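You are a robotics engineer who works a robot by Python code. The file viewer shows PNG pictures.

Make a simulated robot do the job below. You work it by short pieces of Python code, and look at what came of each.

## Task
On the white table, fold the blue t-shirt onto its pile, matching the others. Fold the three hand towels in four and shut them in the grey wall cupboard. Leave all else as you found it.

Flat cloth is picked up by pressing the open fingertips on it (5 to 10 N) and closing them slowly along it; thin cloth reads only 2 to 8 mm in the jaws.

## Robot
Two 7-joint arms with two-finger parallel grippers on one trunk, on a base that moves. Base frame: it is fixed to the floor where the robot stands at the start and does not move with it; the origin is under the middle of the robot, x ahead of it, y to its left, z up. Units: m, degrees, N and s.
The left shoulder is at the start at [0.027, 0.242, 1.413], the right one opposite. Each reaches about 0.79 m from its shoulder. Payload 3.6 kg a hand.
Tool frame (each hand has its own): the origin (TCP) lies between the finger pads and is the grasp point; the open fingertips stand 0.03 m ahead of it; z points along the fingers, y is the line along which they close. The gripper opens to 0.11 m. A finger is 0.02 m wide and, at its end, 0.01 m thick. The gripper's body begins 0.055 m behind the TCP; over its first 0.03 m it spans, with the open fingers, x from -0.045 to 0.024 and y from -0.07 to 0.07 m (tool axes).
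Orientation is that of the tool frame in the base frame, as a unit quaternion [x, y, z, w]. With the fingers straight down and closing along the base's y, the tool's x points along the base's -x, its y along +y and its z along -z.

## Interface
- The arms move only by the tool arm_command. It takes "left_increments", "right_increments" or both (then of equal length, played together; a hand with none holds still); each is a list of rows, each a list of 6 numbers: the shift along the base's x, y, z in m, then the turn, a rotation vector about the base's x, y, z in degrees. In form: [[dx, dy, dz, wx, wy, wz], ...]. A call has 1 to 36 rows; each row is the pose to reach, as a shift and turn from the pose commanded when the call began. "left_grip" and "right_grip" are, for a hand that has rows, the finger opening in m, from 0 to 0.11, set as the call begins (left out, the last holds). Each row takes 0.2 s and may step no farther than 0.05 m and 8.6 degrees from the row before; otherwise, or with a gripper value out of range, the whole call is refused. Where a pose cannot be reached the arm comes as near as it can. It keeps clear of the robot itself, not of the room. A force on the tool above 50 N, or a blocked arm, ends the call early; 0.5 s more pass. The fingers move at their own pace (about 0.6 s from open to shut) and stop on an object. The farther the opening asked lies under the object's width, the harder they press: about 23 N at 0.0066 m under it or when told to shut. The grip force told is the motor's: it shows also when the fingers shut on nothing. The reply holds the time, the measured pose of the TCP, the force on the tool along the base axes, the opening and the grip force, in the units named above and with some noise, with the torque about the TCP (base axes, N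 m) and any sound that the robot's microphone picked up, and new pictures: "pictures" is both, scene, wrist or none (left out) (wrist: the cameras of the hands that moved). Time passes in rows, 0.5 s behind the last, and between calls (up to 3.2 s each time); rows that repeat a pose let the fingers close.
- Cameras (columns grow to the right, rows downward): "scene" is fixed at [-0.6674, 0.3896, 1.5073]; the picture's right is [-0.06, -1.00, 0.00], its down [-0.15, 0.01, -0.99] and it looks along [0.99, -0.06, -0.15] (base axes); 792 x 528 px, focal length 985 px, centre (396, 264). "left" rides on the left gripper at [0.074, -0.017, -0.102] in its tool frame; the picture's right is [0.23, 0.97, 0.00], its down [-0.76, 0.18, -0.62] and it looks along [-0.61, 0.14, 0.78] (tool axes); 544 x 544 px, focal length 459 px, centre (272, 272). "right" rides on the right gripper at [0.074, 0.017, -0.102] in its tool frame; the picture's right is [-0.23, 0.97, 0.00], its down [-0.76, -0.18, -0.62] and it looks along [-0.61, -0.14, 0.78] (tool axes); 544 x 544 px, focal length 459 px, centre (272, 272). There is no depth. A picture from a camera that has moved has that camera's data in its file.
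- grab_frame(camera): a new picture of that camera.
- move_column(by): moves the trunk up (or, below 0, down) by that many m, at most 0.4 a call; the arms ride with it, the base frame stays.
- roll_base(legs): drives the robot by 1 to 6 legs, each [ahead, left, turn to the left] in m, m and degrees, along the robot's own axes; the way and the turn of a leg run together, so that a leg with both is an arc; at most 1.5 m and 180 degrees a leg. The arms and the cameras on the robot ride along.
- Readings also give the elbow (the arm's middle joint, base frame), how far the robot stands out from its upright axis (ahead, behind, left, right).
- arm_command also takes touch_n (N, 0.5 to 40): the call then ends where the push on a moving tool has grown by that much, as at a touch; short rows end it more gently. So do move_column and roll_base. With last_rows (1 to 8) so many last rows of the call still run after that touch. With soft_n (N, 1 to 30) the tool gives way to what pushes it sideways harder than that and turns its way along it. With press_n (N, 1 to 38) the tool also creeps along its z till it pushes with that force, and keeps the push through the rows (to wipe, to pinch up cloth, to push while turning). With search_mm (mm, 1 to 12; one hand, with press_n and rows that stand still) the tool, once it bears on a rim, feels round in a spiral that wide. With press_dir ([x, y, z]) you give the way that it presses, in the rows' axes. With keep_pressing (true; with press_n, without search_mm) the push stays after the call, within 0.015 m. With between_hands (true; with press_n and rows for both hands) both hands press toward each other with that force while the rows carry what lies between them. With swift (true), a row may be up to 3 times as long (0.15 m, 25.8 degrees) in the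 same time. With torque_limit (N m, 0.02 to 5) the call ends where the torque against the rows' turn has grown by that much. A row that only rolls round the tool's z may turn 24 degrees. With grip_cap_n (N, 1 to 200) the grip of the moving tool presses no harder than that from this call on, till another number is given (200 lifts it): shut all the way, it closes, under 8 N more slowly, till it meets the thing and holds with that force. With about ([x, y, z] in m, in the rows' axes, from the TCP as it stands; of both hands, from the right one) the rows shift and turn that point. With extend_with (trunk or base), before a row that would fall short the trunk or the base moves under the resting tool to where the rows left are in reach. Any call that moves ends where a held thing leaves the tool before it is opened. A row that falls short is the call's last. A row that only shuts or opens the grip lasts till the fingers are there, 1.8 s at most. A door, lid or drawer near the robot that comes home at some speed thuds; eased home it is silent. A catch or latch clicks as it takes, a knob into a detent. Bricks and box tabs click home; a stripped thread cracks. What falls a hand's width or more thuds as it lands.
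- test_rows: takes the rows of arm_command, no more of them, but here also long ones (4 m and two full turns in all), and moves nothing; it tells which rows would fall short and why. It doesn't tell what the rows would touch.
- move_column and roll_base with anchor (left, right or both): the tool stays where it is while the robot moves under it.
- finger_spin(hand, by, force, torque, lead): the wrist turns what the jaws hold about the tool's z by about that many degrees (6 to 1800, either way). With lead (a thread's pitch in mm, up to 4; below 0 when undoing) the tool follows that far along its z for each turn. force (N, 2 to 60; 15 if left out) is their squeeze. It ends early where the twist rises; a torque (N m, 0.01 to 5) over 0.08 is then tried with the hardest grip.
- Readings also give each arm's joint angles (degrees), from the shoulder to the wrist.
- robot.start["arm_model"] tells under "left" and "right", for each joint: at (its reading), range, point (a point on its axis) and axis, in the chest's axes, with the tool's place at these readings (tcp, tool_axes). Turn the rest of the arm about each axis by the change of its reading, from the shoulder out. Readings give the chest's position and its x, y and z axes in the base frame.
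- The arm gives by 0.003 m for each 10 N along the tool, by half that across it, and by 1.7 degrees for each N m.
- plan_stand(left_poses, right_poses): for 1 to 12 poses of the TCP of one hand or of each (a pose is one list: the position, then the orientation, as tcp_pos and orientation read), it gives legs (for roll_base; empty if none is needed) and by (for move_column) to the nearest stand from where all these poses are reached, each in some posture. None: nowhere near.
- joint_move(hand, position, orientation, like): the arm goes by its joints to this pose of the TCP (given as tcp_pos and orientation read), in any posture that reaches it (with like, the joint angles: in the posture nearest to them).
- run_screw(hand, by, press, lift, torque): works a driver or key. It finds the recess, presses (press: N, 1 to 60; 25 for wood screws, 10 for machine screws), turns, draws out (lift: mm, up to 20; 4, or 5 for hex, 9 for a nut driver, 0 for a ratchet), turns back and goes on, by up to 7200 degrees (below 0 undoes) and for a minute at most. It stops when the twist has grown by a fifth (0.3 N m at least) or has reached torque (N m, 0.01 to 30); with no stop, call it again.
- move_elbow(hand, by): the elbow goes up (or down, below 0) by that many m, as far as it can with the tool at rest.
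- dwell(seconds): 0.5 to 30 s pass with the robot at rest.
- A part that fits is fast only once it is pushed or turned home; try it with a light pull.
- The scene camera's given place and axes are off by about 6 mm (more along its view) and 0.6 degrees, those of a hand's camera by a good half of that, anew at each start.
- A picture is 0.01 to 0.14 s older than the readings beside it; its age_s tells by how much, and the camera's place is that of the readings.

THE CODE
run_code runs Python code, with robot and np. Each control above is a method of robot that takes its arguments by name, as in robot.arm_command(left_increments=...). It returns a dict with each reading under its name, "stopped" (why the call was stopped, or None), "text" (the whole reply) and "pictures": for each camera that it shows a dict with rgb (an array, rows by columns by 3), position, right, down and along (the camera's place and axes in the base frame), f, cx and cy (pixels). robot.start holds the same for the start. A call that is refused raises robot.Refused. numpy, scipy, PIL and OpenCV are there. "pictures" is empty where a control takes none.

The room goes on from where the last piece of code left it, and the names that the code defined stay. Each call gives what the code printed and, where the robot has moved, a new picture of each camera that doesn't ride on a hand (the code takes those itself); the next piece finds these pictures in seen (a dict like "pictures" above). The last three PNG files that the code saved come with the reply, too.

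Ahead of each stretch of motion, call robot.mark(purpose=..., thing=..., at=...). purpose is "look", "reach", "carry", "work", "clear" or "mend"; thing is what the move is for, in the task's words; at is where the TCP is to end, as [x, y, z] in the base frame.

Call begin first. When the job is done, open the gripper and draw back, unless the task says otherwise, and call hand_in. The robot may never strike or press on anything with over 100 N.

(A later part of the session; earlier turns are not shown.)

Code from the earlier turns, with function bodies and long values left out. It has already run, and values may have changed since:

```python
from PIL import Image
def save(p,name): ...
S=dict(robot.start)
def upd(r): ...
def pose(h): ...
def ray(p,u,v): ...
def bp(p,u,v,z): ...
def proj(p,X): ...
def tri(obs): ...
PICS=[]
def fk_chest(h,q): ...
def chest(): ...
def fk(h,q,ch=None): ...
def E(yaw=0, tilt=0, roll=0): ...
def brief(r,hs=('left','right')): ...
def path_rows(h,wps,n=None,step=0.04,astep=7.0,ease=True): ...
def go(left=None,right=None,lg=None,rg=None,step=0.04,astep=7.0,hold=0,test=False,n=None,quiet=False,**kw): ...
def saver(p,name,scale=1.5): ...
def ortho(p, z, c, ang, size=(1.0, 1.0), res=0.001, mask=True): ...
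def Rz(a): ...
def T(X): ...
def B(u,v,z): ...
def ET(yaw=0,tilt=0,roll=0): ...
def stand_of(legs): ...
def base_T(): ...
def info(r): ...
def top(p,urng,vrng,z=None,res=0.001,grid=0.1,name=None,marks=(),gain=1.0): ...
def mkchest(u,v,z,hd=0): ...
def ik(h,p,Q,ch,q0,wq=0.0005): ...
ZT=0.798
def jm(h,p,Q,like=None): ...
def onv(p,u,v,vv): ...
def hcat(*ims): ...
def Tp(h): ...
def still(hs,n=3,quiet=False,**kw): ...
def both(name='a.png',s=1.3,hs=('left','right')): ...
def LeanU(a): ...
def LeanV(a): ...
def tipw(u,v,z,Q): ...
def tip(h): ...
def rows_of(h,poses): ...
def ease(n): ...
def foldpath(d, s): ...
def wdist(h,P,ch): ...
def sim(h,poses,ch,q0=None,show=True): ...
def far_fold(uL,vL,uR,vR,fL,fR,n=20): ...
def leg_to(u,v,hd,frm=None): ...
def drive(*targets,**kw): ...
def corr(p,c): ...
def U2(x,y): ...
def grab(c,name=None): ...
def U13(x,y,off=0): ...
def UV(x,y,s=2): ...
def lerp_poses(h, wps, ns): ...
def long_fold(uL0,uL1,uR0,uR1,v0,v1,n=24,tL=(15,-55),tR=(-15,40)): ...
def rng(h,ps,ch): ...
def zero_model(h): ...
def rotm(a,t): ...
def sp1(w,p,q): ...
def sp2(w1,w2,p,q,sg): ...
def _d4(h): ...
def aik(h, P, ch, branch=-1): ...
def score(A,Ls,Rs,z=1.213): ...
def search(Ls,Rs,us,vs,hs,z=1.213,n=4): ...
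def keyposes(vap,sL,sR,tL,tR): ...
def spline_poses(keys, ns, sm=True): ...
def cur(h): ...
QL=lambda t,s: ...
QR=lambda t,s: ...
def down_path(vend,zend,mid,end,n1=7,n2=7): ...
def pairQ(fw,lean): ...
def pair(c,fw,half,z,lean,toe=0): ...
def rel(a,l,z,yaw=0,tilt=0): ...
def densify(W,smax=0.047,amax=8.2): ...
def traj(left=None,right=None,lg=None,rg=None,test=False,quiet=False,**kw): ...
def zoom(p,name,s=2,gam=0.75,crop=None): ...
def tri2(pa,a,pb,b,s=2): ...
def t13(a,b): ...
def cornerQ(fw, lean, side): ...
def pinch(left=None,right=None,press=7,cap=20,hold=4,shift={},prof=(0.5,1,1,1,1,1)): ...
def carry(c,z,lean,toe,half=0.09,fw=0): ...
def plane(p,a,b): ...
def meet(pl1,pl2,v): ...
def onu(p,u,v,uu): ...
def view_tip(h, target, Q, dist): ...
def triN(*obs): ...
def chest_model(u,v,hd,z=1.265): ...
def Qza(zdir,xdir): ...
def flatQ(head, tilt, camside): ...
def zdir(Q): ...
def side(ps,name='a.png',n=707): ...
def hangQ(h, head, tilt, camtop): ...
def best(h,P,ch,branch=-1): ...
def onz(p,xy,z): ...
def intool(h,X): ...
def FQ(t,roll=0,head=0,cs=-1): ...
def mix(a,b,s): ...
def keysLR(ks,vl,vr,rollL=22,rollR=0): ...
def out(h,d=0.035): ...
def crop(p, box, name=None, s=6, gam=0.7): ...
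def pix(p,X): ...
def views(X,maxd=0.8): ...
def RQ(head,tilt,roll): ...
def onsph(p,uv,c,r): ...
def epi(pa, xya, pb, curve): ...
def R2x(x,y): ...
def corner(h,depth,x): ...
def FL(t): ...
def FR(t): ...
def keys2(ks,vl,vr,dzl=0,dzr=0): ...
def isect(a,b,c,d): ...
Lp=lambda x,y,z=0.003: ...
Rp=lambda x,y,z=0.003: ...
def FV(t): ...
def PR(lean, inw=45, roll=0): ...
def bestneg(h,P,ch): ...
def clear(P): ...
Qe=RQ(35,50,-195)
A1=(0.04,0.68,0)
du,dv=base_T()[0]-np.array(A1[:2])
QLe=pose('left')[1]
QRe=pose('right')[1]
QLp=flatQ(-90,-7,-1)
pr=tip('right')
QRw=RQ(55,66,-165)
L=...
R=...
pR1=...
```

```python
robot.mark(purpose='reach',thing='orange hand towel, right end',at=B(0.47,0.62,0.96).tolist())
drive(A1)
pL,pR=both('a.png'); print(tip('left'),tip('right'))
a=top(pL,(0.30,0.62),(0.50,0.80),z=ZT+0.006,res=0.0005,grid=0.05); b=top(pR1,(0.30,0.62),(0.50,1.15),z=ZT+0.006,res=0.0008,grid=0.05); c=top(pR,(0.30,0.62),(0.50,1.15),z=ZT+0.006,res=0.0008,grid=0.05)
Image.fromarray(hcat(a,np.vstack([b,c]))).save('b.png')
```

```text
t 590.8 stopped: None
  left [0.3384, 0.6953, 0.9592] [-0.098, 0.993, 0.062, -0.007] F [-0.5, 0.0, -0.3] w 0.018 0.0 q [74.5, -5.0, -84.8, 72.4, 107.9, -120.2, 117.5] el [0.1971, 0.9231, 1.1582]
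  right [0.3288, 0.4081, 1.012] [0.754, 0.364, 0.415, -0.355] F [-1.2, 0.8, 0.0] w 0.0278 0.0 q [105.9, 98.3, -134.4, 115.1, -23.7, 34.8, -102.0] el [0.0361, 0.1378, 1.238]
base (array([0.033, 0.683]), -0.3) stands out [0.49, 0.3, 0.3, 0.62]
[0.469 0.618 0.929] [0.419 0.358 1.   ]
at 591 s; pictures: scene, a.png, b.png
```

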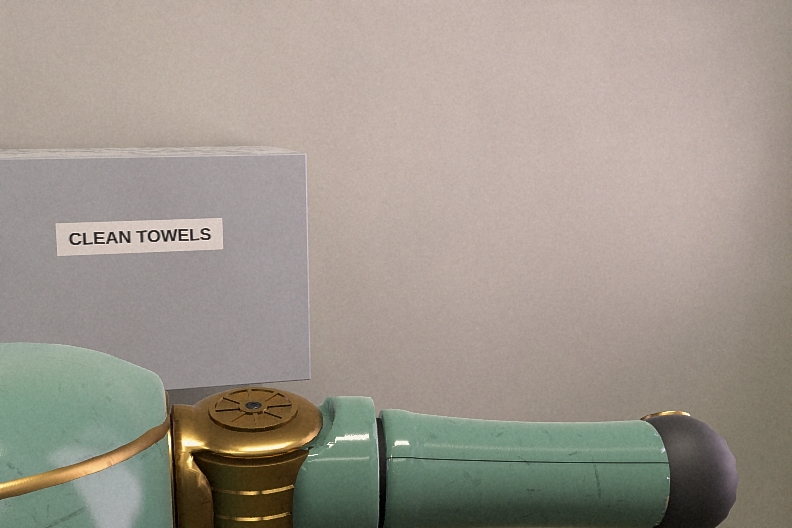

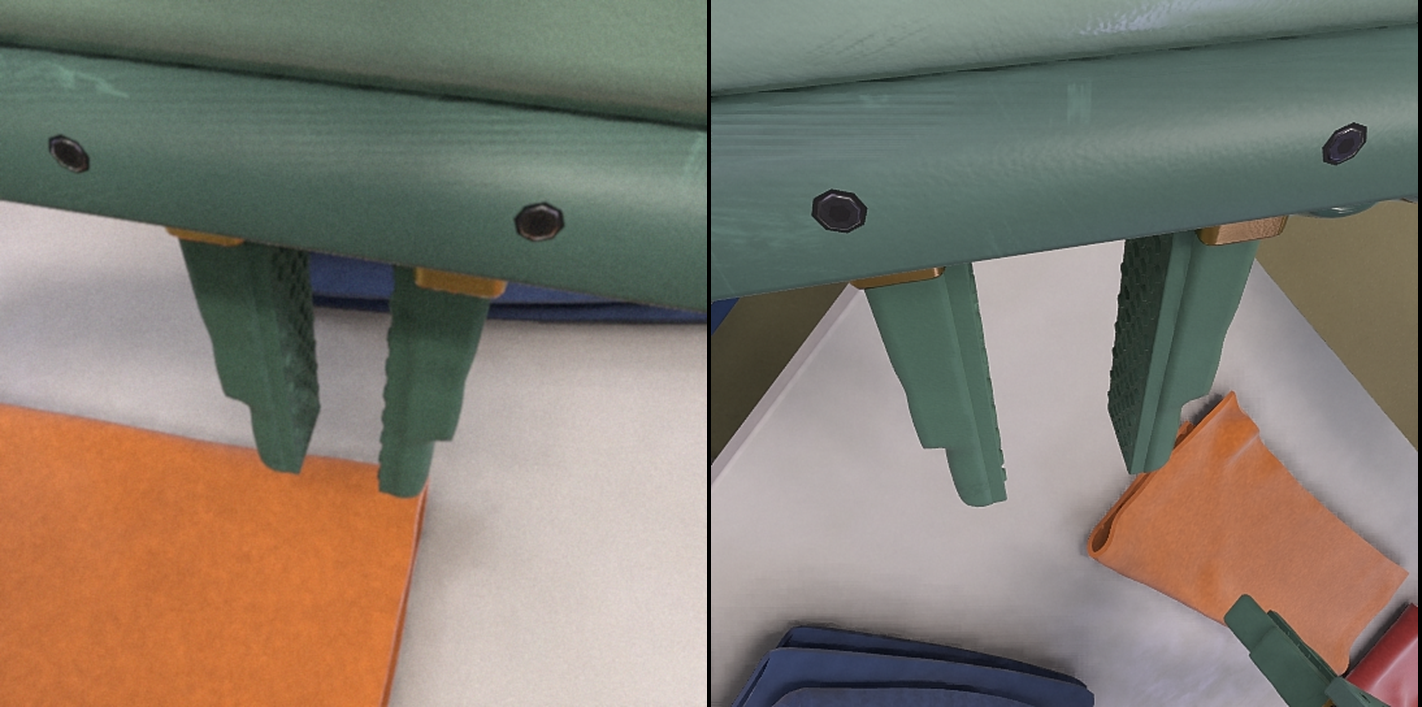

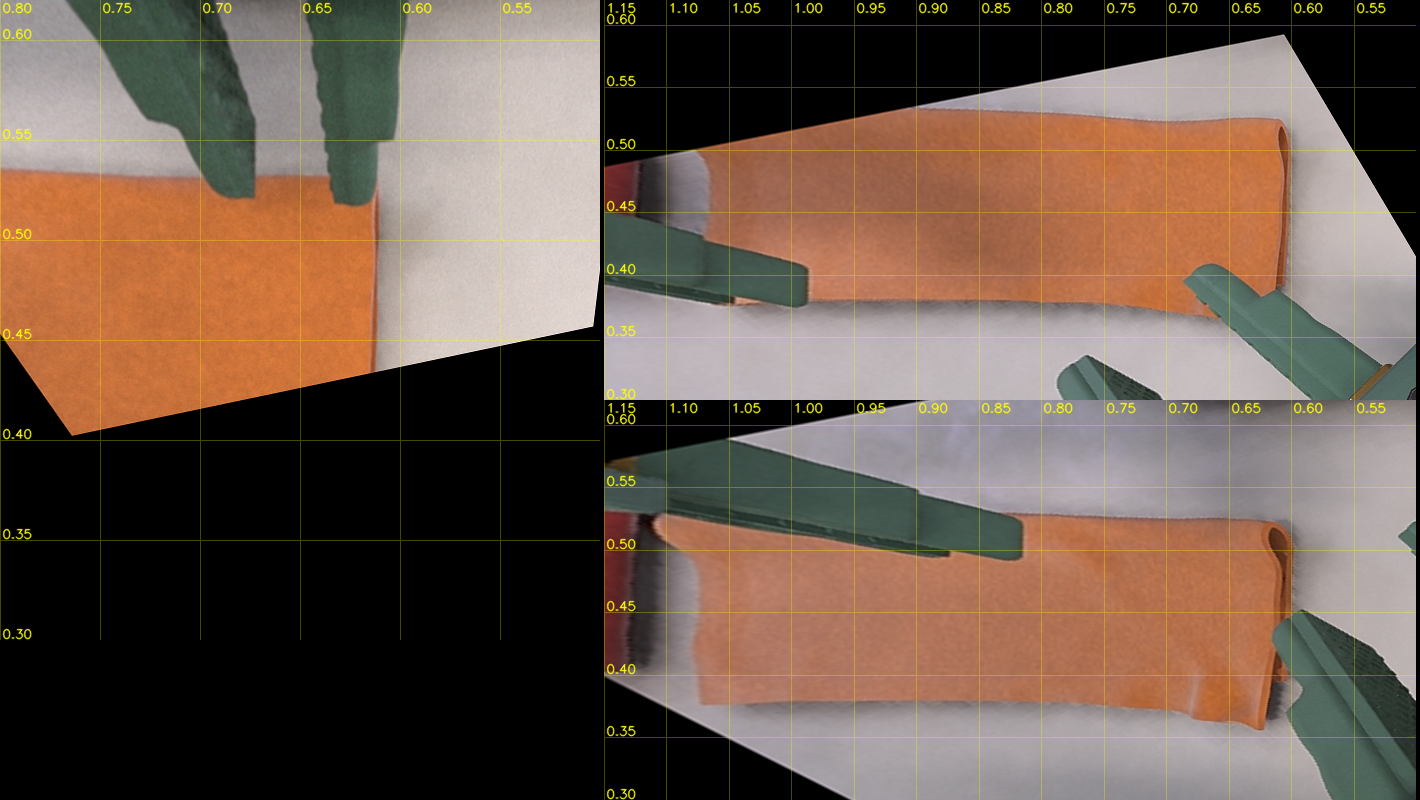

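```python
crop(pR,(540,560,960,900),'a.png',s=6)
top(pR,(0.33,0.56),(0.56,0.80),z=ZT+0.004,res=0.0003,grid=0.02,name='b.png'); print(T(pR['position']))
```

```text
[0.394 0.264 1.11 ]
at 591 s; pictures: a.png, b.png
```

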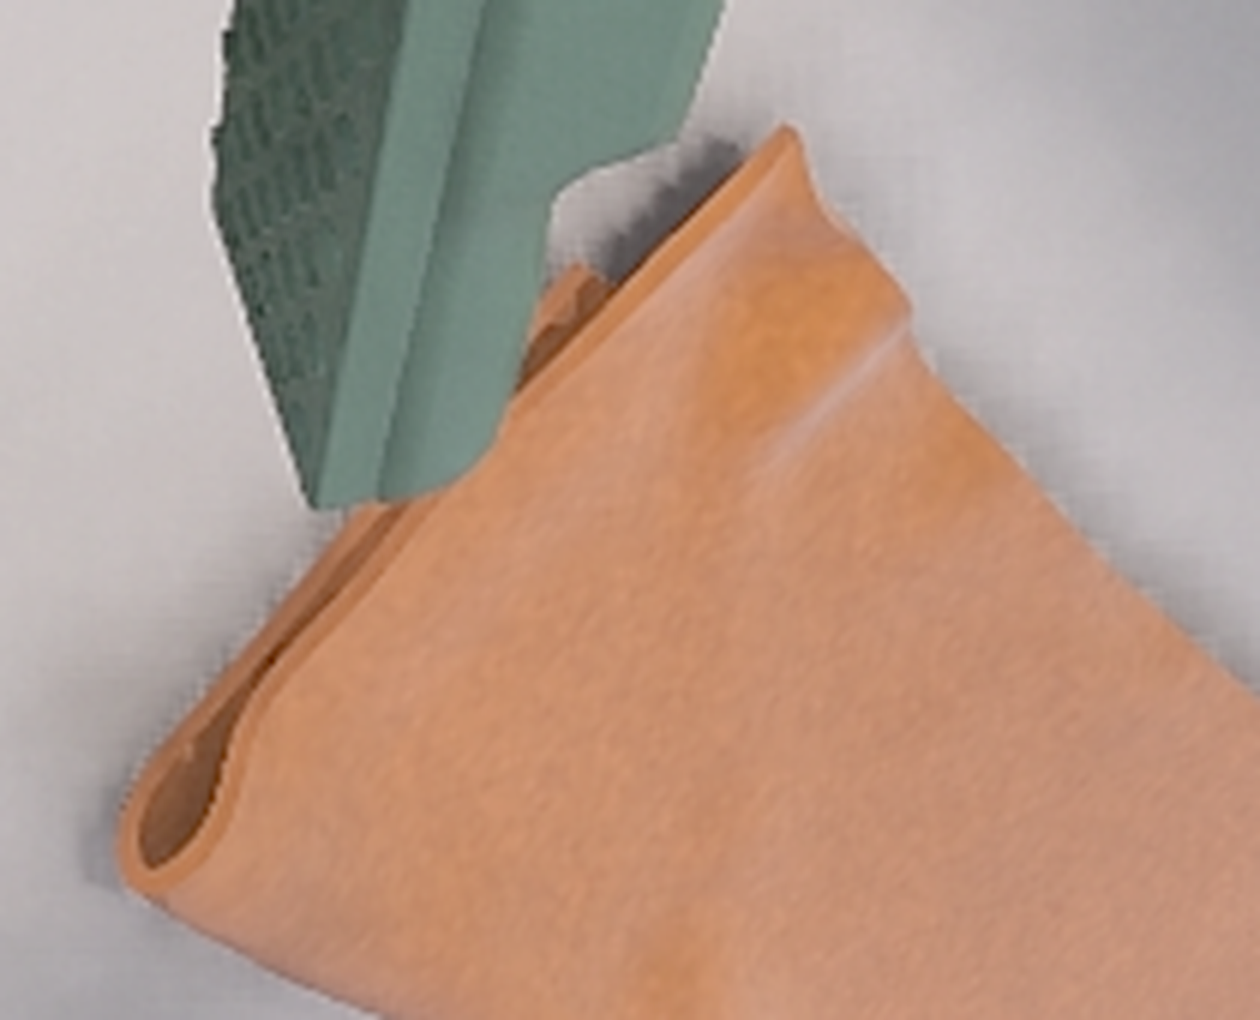

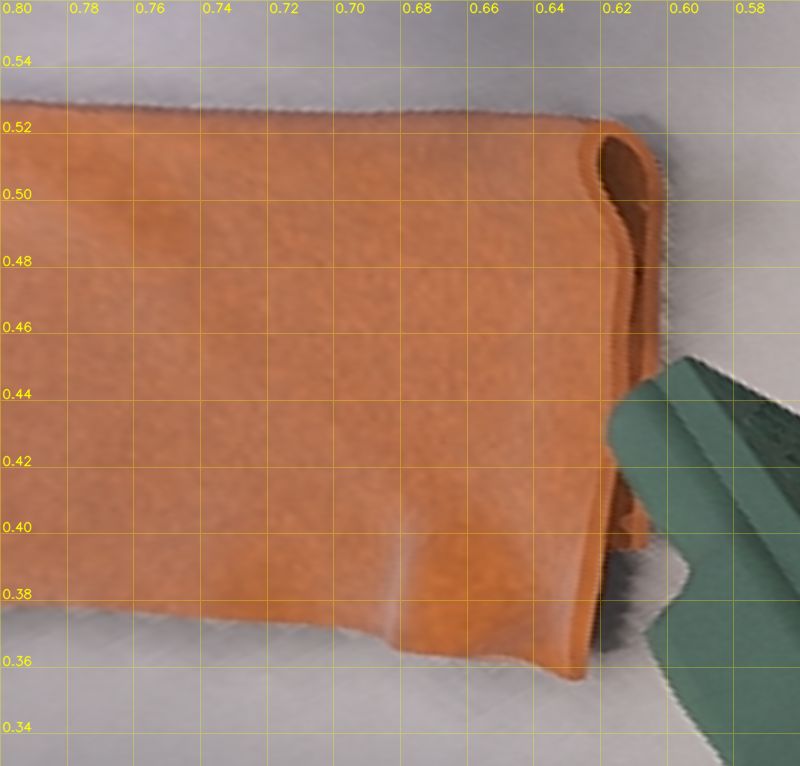

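```python
Qp=flatQ(-91,-9,-1)
P0=tipw(0.457,0.6315,0.815,Qp)
robot.mark(purpose='reach',thing='orange hand towel, right end',at=tipw(0.457,0.631,0.803,Qp)[0].tolist())
traj(left=lerp_poses('left',[P0],[5]),lg=0.046,quiet=True)
pL,pR=both('a.png')
```

```text
at 592 s; pictures: scene, a.png
```

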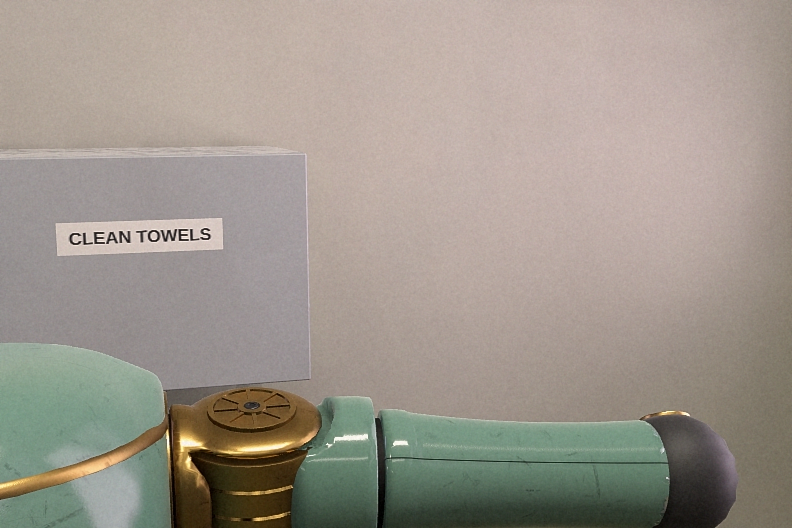

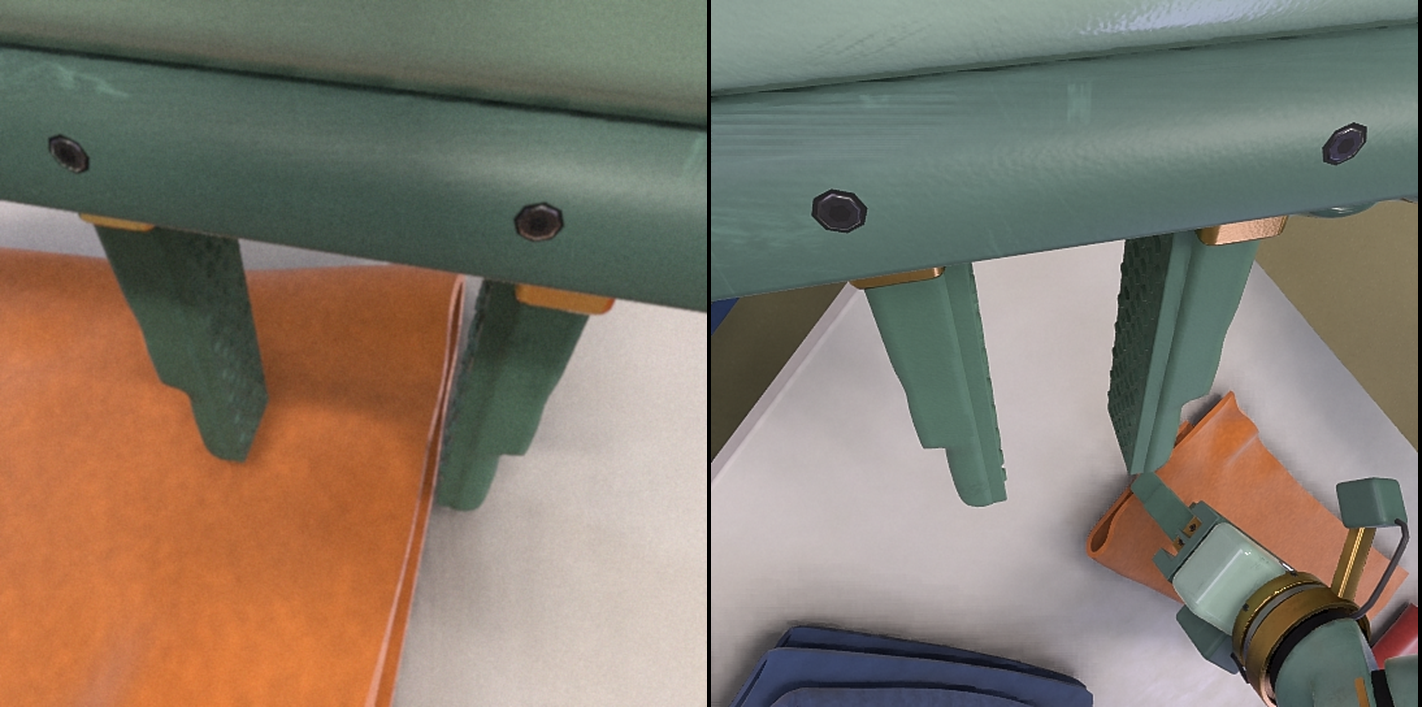

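```python
pinch(left=tipw(0.457,0.6295,0.806,Qp),press=6,cap=20)
pL,pR=both('a.png'); print(S['left_finger_force'])
```

```text
pressed [('left', array([0.457, 0.63 , 0.802]), [-0.4, 2.0, 6.5])]
closed [('left', array([0.457, 0.631, 0.802]), 0.0113, [0.2, 0.1, 6.4])] None
19.0
at 596 s; pictures: scene, a.png
```

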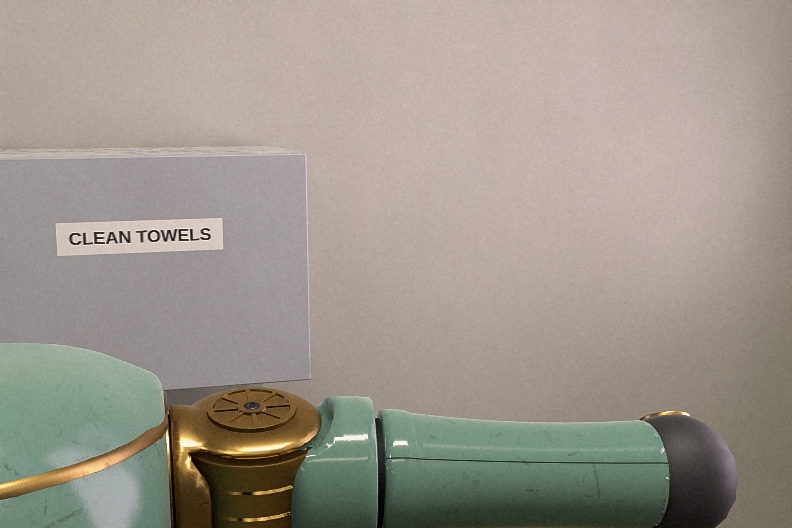

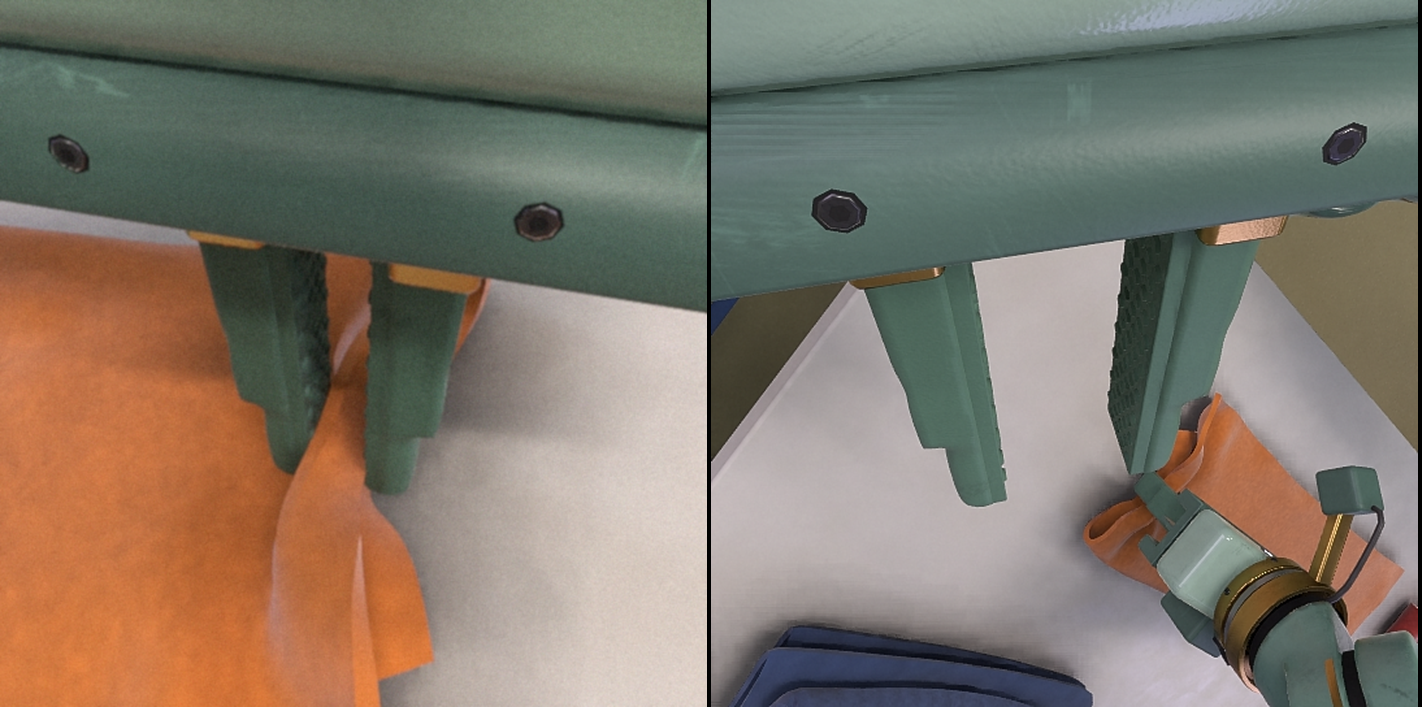

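```python
K=[cur('left'),((0.458,0.657,0.835),FV(-9)),((0.460,0.782,0.959),FV(-3)),((0.461,0.835,0.992),FV(0)),((0.462,0.886,0.958),FV(8)),((0.464,0.972,0.876),FV(24))]
L=spline_poses(K,[3,7,3,3,6])
if traj(left=L,test=True):
    robot.mark(purpose='work',thing='orange hand towel: second fold',at=tipw(0.466,1.018,0.826,FV(42))[0].tolist())
    traj(left=L); pL,pR=both('a.png')
    a=top(pL,(0.33,0.63),(0.80,1.15),z=ZT+0.006,res=0.0005,grid=0.05,name='b.png')
```

```text
23 every row is in reach
t 601.2 stopped: None
  left [0.2605, 1.0566, 0.9011] [-0.1, 0.973, -0.206, 0.021] F [0.9, -0.1, -1.1] w 0.0104 17.0 q [45.1, 61.1, -58.5, 96.4, 111.0, -79.8, 47.9] el [-0.028, 1.202, 1.1409]
  ! left joints allow a turn about the tool's z of: [230.0, -130.0]
at 601 s; pictures: scene, a.png, b.png
```

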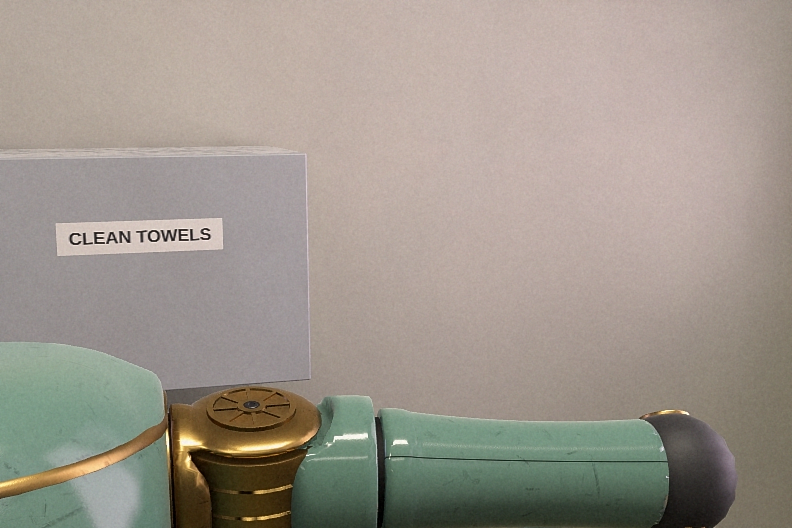

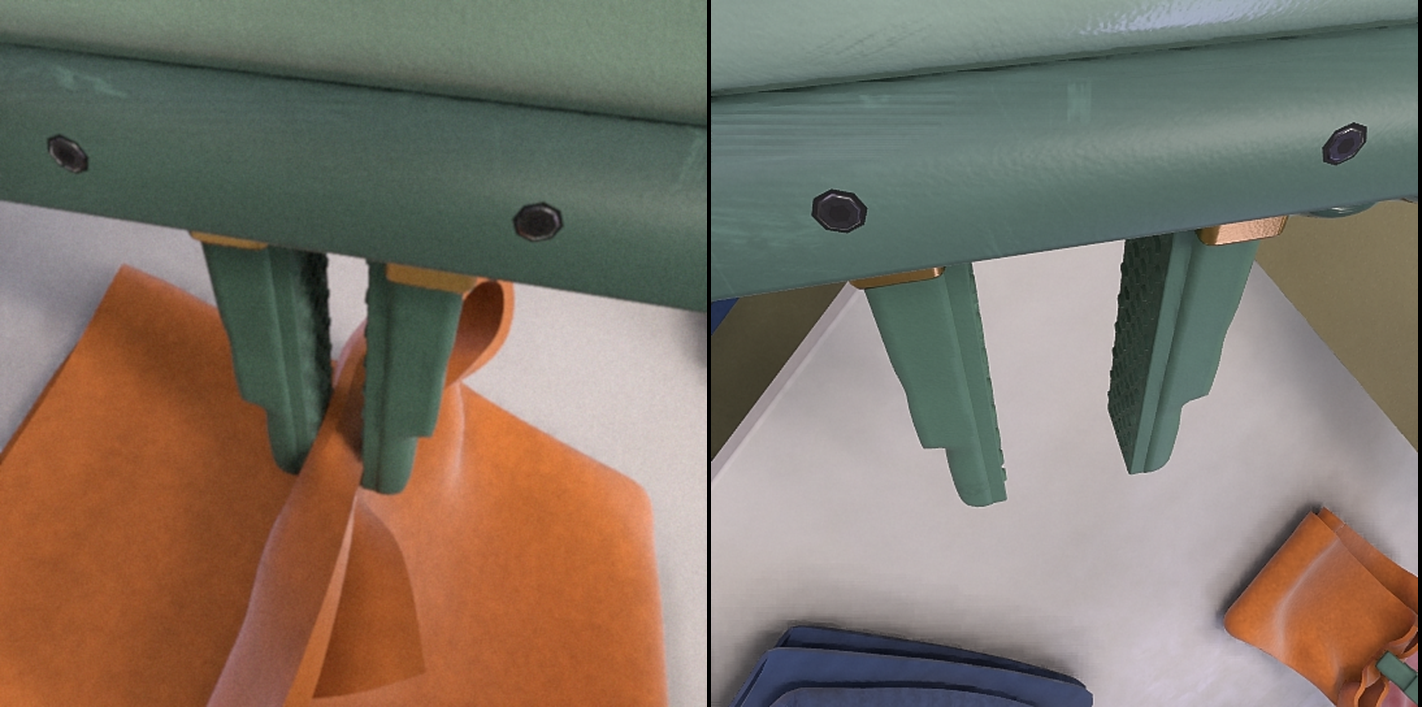

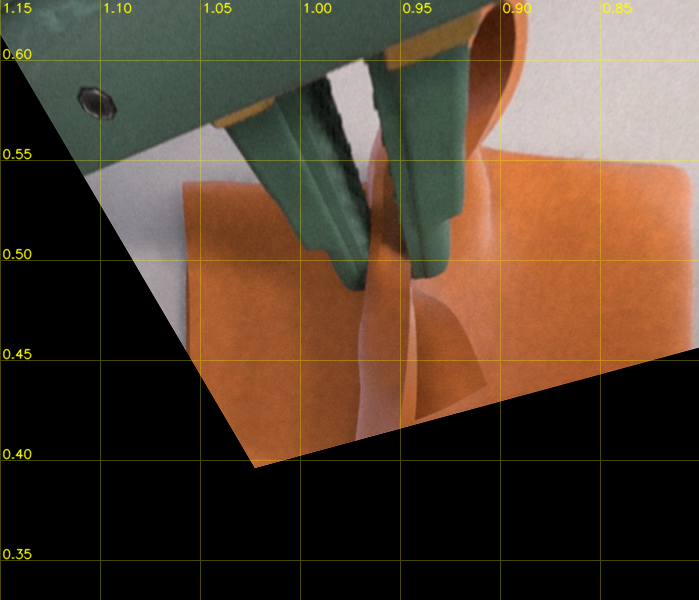

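```python
L=spline_poses([cur('left'),((0.463,1.008,0.859),FV(35)),((0.462,1.020,0.826),FV(43))],[3,3])
traj(left=L,quiet=True)
p,Q=cur('left')
L=spline_poses([cur('left'),(p+np.array([0,0,0.004]),Q),(p+np.array([0,0.04,0.023]),Q),((0.44,1.045,0.93),FV(25)),((0.385,0.96,1.0),ET(0,0))],[2,4,4,5])
if traj(left=L,test=True):
    robot.mark(purpose='clear',thing='orange hand towel',at=L[-1][0].tolist())
    traj(left=L,lg=0.033,quiet=True,grip_cap_n=200); pL,pR=both('a.png'); pOr=pL
    a=top(pL,(0.32,0.62),(0.76,1.16),z=ZT+0.012,res=0.0005,grid=0.05,name='b.png')
```

```text
16 every row is in reach
at 607 s; pictures: scene, a.png, b.png
```

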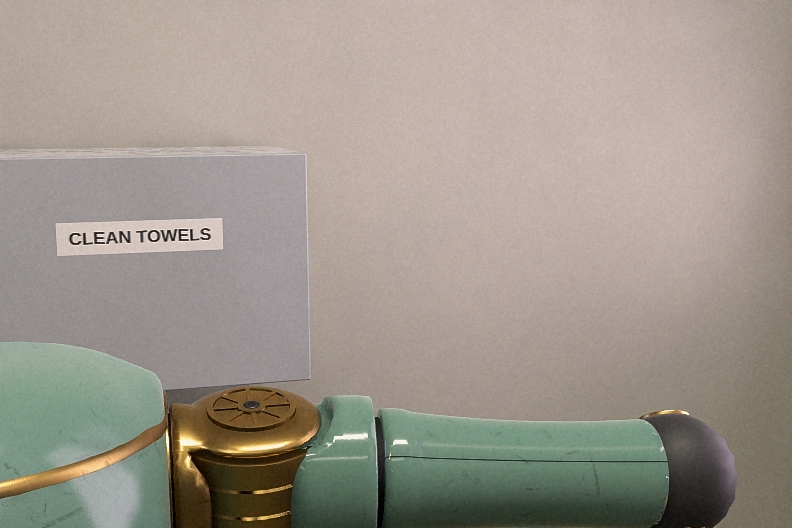

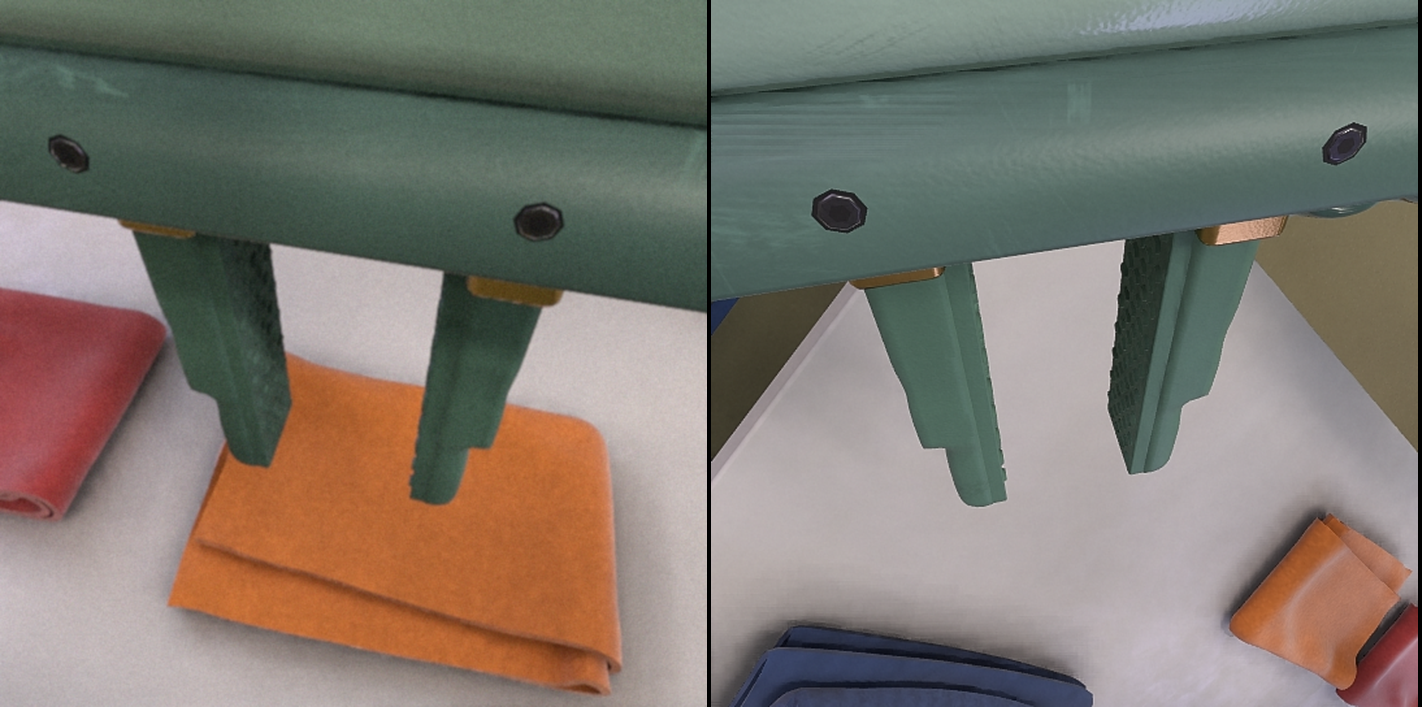

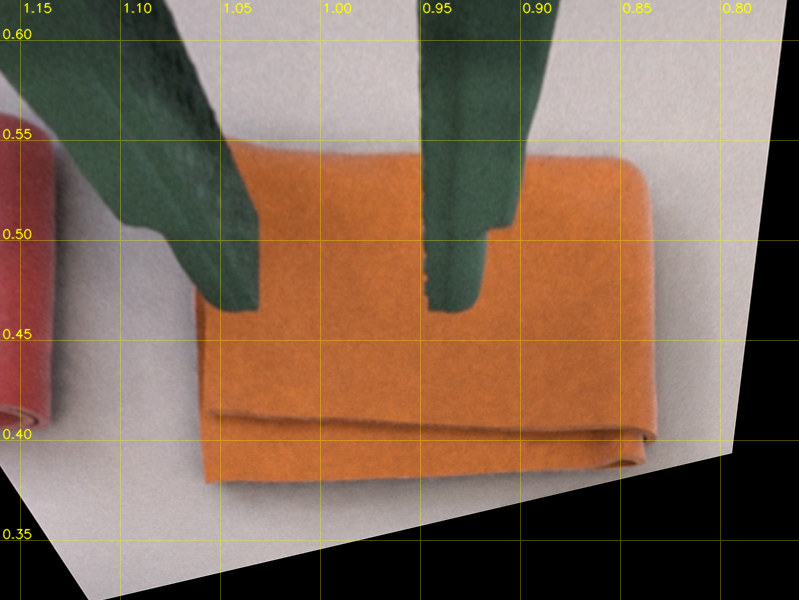

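```python
from PIL import Image
ps=grab('scene'); Image.fromarray(ps['rgb']).save('s.png')
pL,pR=both('a.png')
H=B(0.685,0.72,1.24)
print(views(H))
print(base_T(), chest())
print(T(tip('left')),T(tip('right')))
print(S.keys() if hasattr(S,'keys') else S)
```

```text
[(208, 'right', (681, 776), 0.42, [0.46, 0.6, 1.57]), (210, 'right', (631, 549), 0.42, [0.45, 0.58, 1.56])]
(array([0.032, 0.683]), -0.3) (array([-0.071,  0.681,  1.265]), array([[ 0.977, -0.193,  0.085],
       [ 0.193,  0.981,  0.017],
       [-0.087,  0.   ,  0.996]]))
[0.567 0.866 1.   ] [0.481 0.269 1.   ]
dict_keys(['stopped', 'text', 'time_s', 'left_tcp_pos', 'left_orientation', 'left_contact_force', 'left_wrist_torque', 'left_width', 'left_finger_force', 'left_joint angles', 'left_elbow', 'right_tcp_pos', 'right_orientation', 'right_contact_force', 'right_wrist_torque', 'right_width', 'right_finger_force', 'right_joint angles', 'right_elbow', 'trunk travel left (down, up)', 'robot x, y, heading', 'stands out', 'chest position', 'chest axes', 'pictures', 'arm_model', "left joints allow a turn about the tool's z of", 'the left hand was carried 0.014 m aside', "right joints allow a turn about the tool's z of", 'left_mean force', 'right_mean force', 'cut short', 'stopped in row 4 (right hand)', 'stopped in row 5 (left hand)', 'stopped in row 7 (right hand)', 'stopped in row 8 (right hand)', 'stopped in row 18 (right hand)', 'stopped in row 6 (right hand)'])
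at 607 s; pictures: s.png, a.png
```

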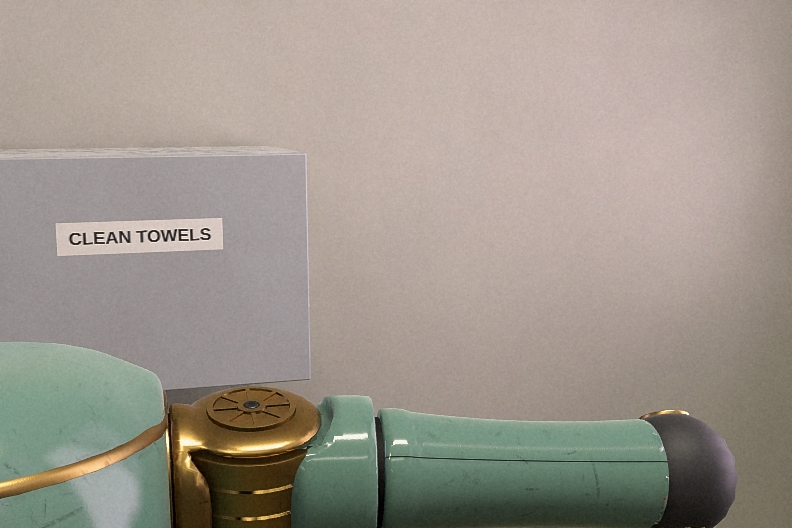

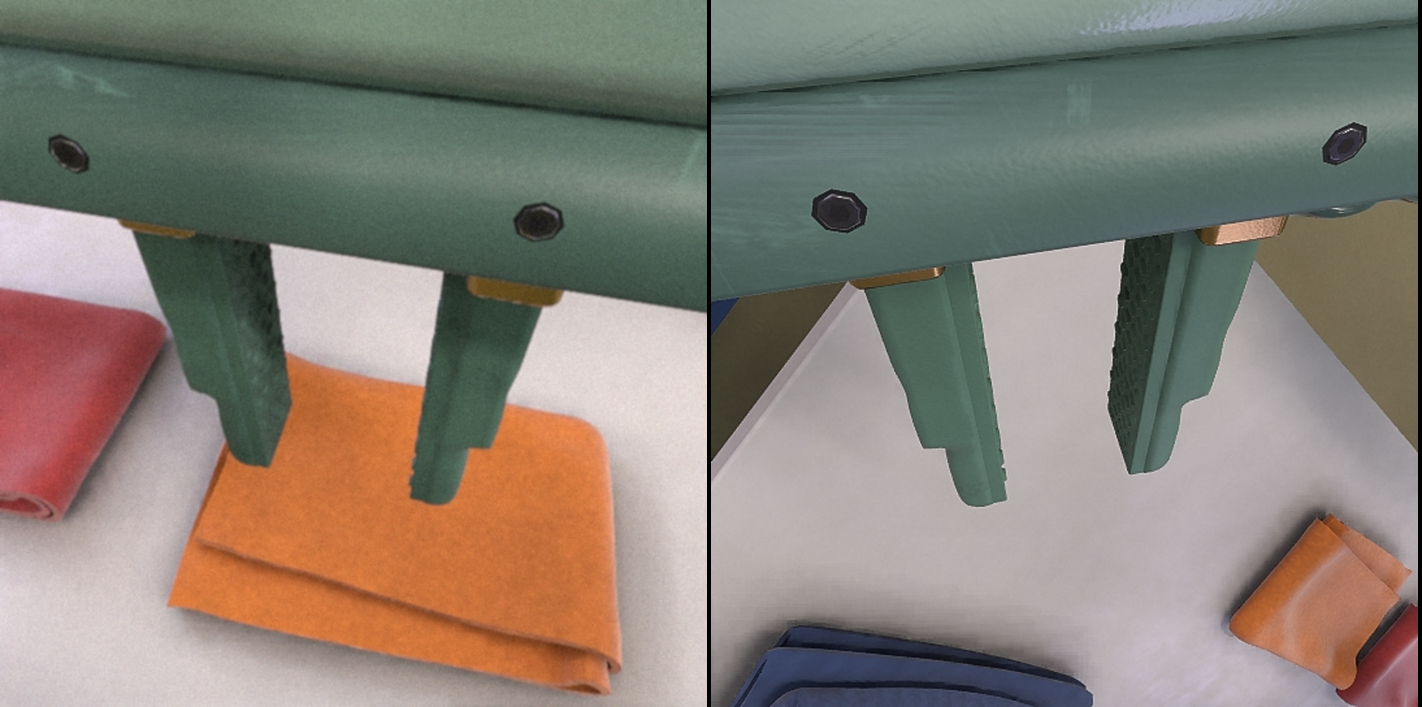

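```python
print(tip('left'),tip('right'))
print(views((0.685,0.72,1.24)))
print(views((0.685,0.72,1.19),maxd=2.0))
print(PICS[0].keys())
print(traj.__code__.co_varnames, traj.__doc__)
print(cur('right'))
```

```text
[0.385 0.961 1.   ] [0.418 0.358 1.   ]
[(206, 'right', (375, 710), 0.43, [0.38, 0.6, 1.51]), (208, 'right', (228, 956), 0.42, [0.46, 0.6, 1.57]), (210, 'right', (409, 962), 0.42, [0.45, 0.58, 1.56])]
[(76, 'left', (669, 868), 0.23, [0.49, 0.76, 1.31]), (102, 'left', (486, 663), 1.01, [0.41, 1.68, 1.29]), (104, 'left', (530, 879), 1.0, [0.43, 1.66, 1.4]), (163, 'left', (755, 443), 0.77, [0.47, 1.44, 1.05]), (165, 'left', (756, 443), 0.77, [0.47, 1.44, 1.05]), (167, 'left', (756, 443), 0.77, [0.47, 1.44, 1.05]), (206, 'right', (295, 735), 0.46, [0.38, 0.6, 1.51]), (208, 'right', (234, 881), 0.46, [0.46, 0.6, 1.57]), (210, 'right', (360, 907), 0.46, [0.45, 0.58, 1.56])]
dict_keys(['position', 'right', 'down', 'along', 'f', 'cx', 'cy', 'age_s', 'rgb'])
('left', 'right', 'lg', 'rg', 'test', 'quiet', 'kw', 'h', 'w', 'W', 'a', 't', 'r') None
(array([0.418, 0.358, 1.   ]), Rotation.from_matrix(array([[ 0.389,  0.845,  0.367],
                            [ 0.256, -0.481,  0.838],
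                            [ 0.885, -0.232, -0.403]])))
at 607 s; pictures: none, as the robot has not moved
```

```python
ims=[]
for i in (206,210):
    zoom(PICS[i],f'z{i}.png')
zoom(PICS[76],'z76.png')
```

```text
at 607 s; pictures: z206.png, z210.png, z76.png
```

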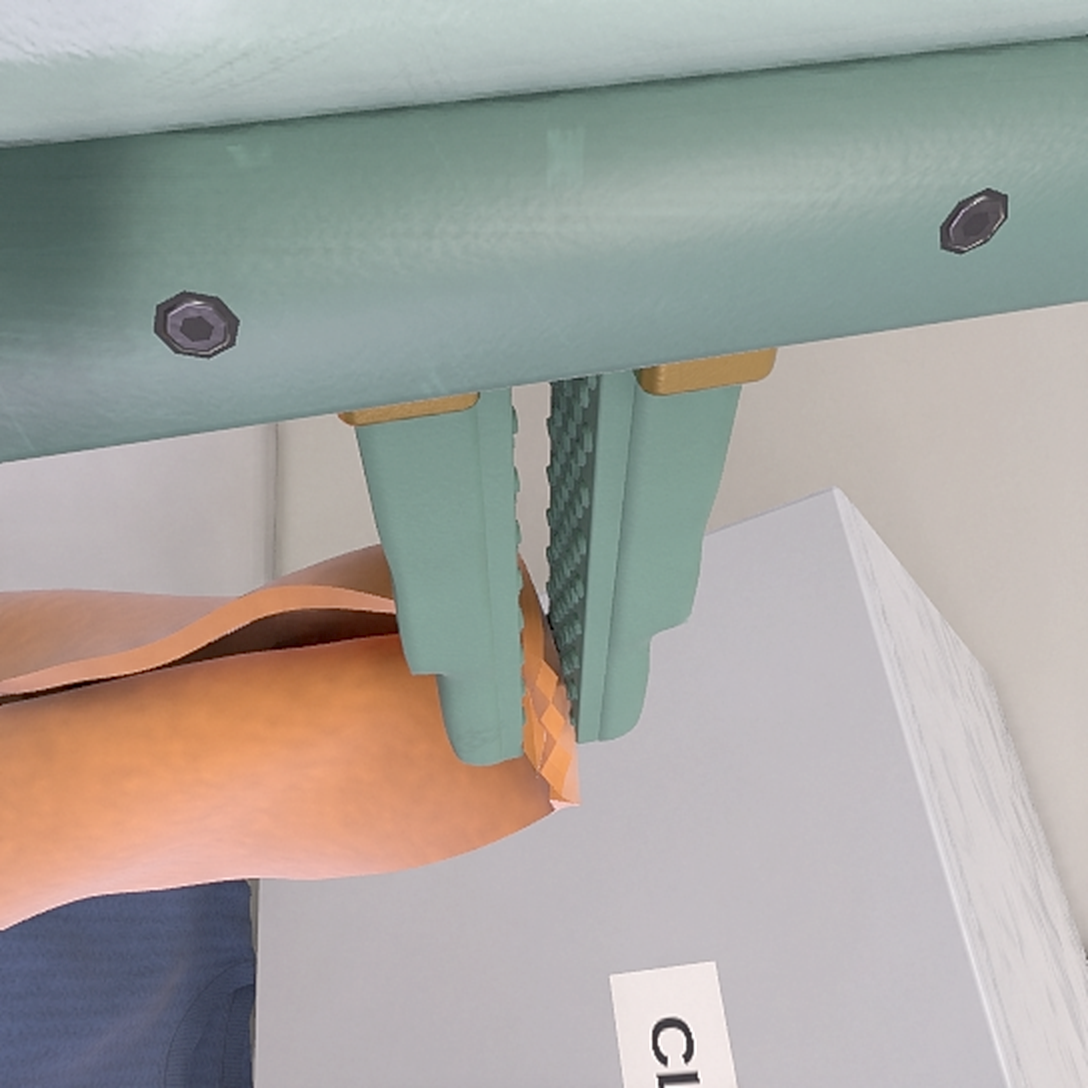

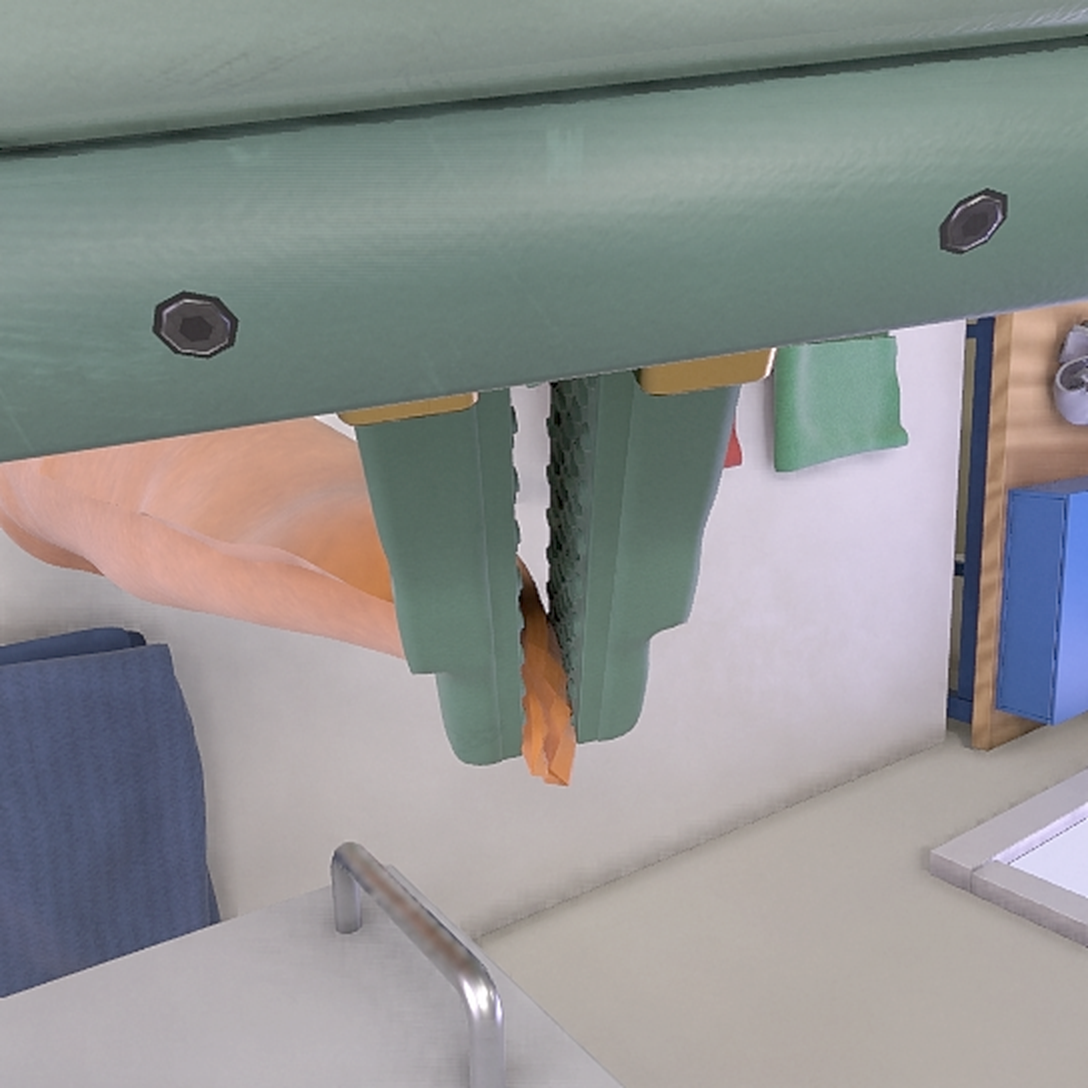

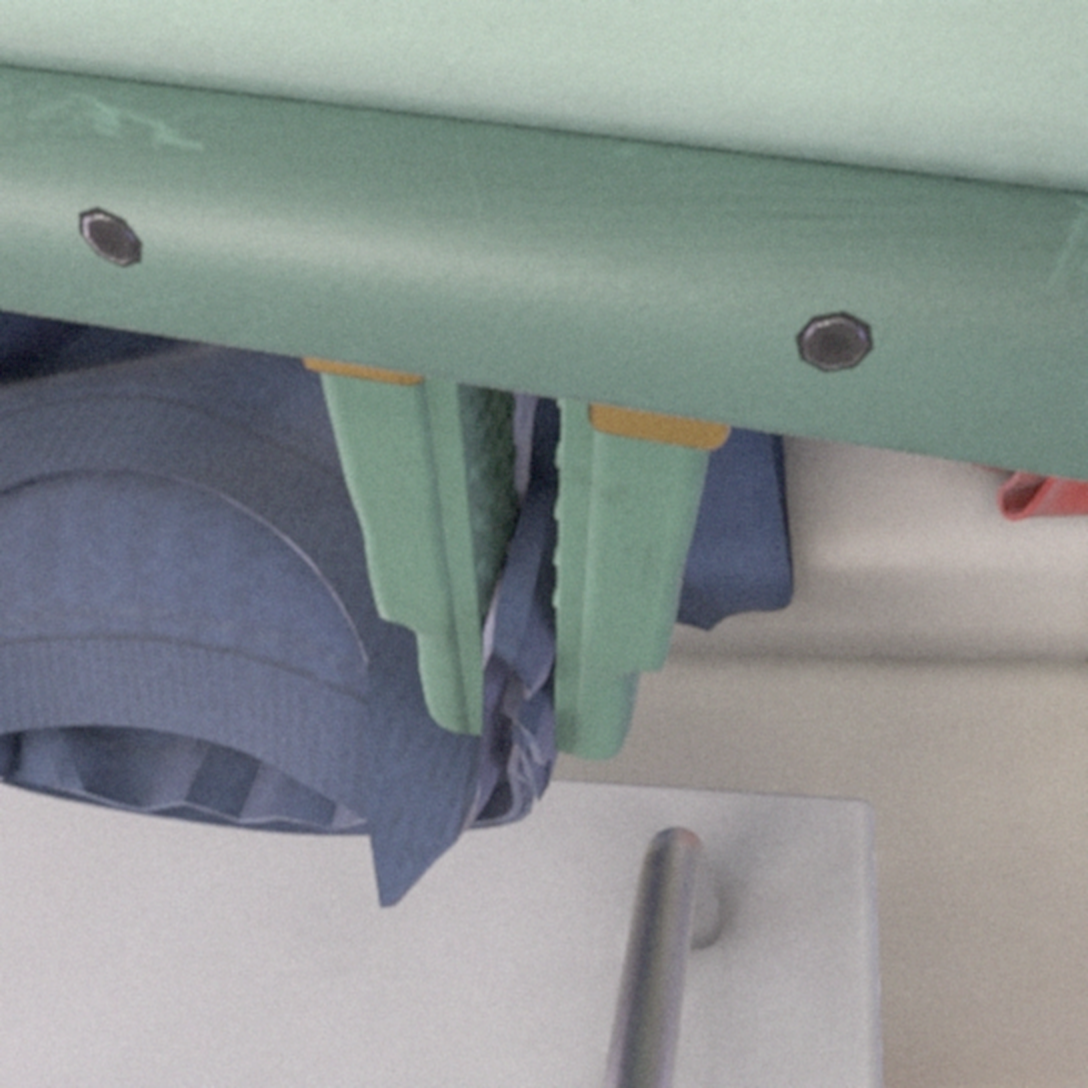

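```python
zoom(PICS[208],'z208.png')
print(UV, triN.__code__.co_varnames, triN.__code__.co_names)
try:
    print(triN((PICS[210],(347,856)),(PICS[76],(678,848))))
except Exception as e: print(e)
for uu in (0.67,0.68,0.69,0.72):
    print(uu,[np.round(onu(PICS[210],*xy,uu),3) for xy in [(347,856),(484,990),(347,925)]], np.round(onu(PICS[76],678,848,uu),3),np.round(onu(PICS[76],870,802,uu),3))
```

```text
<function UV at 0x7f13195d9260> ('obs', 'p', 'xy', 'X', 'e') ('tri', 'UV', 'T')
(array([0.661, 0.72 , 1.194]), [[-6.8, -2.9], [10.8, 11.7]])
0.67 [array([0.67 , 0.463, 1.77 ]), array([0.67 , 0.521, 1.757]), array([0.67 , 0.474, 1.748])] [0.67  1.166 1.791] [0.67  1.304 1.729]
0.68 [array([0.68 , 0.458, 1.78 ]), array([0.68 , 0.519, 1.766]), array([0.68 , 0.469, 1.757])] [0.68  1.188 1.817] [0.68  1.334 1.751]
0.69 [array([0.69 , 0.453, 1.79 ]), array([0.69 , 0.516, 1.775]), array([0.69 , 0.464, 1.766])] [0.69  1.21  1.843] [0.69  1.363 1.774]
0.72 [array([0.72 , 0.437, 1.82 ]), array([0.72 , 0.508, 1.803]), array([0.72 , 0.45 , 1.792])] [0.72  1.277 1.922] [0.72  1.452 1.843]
at 607 s; pictures: z208.png
```

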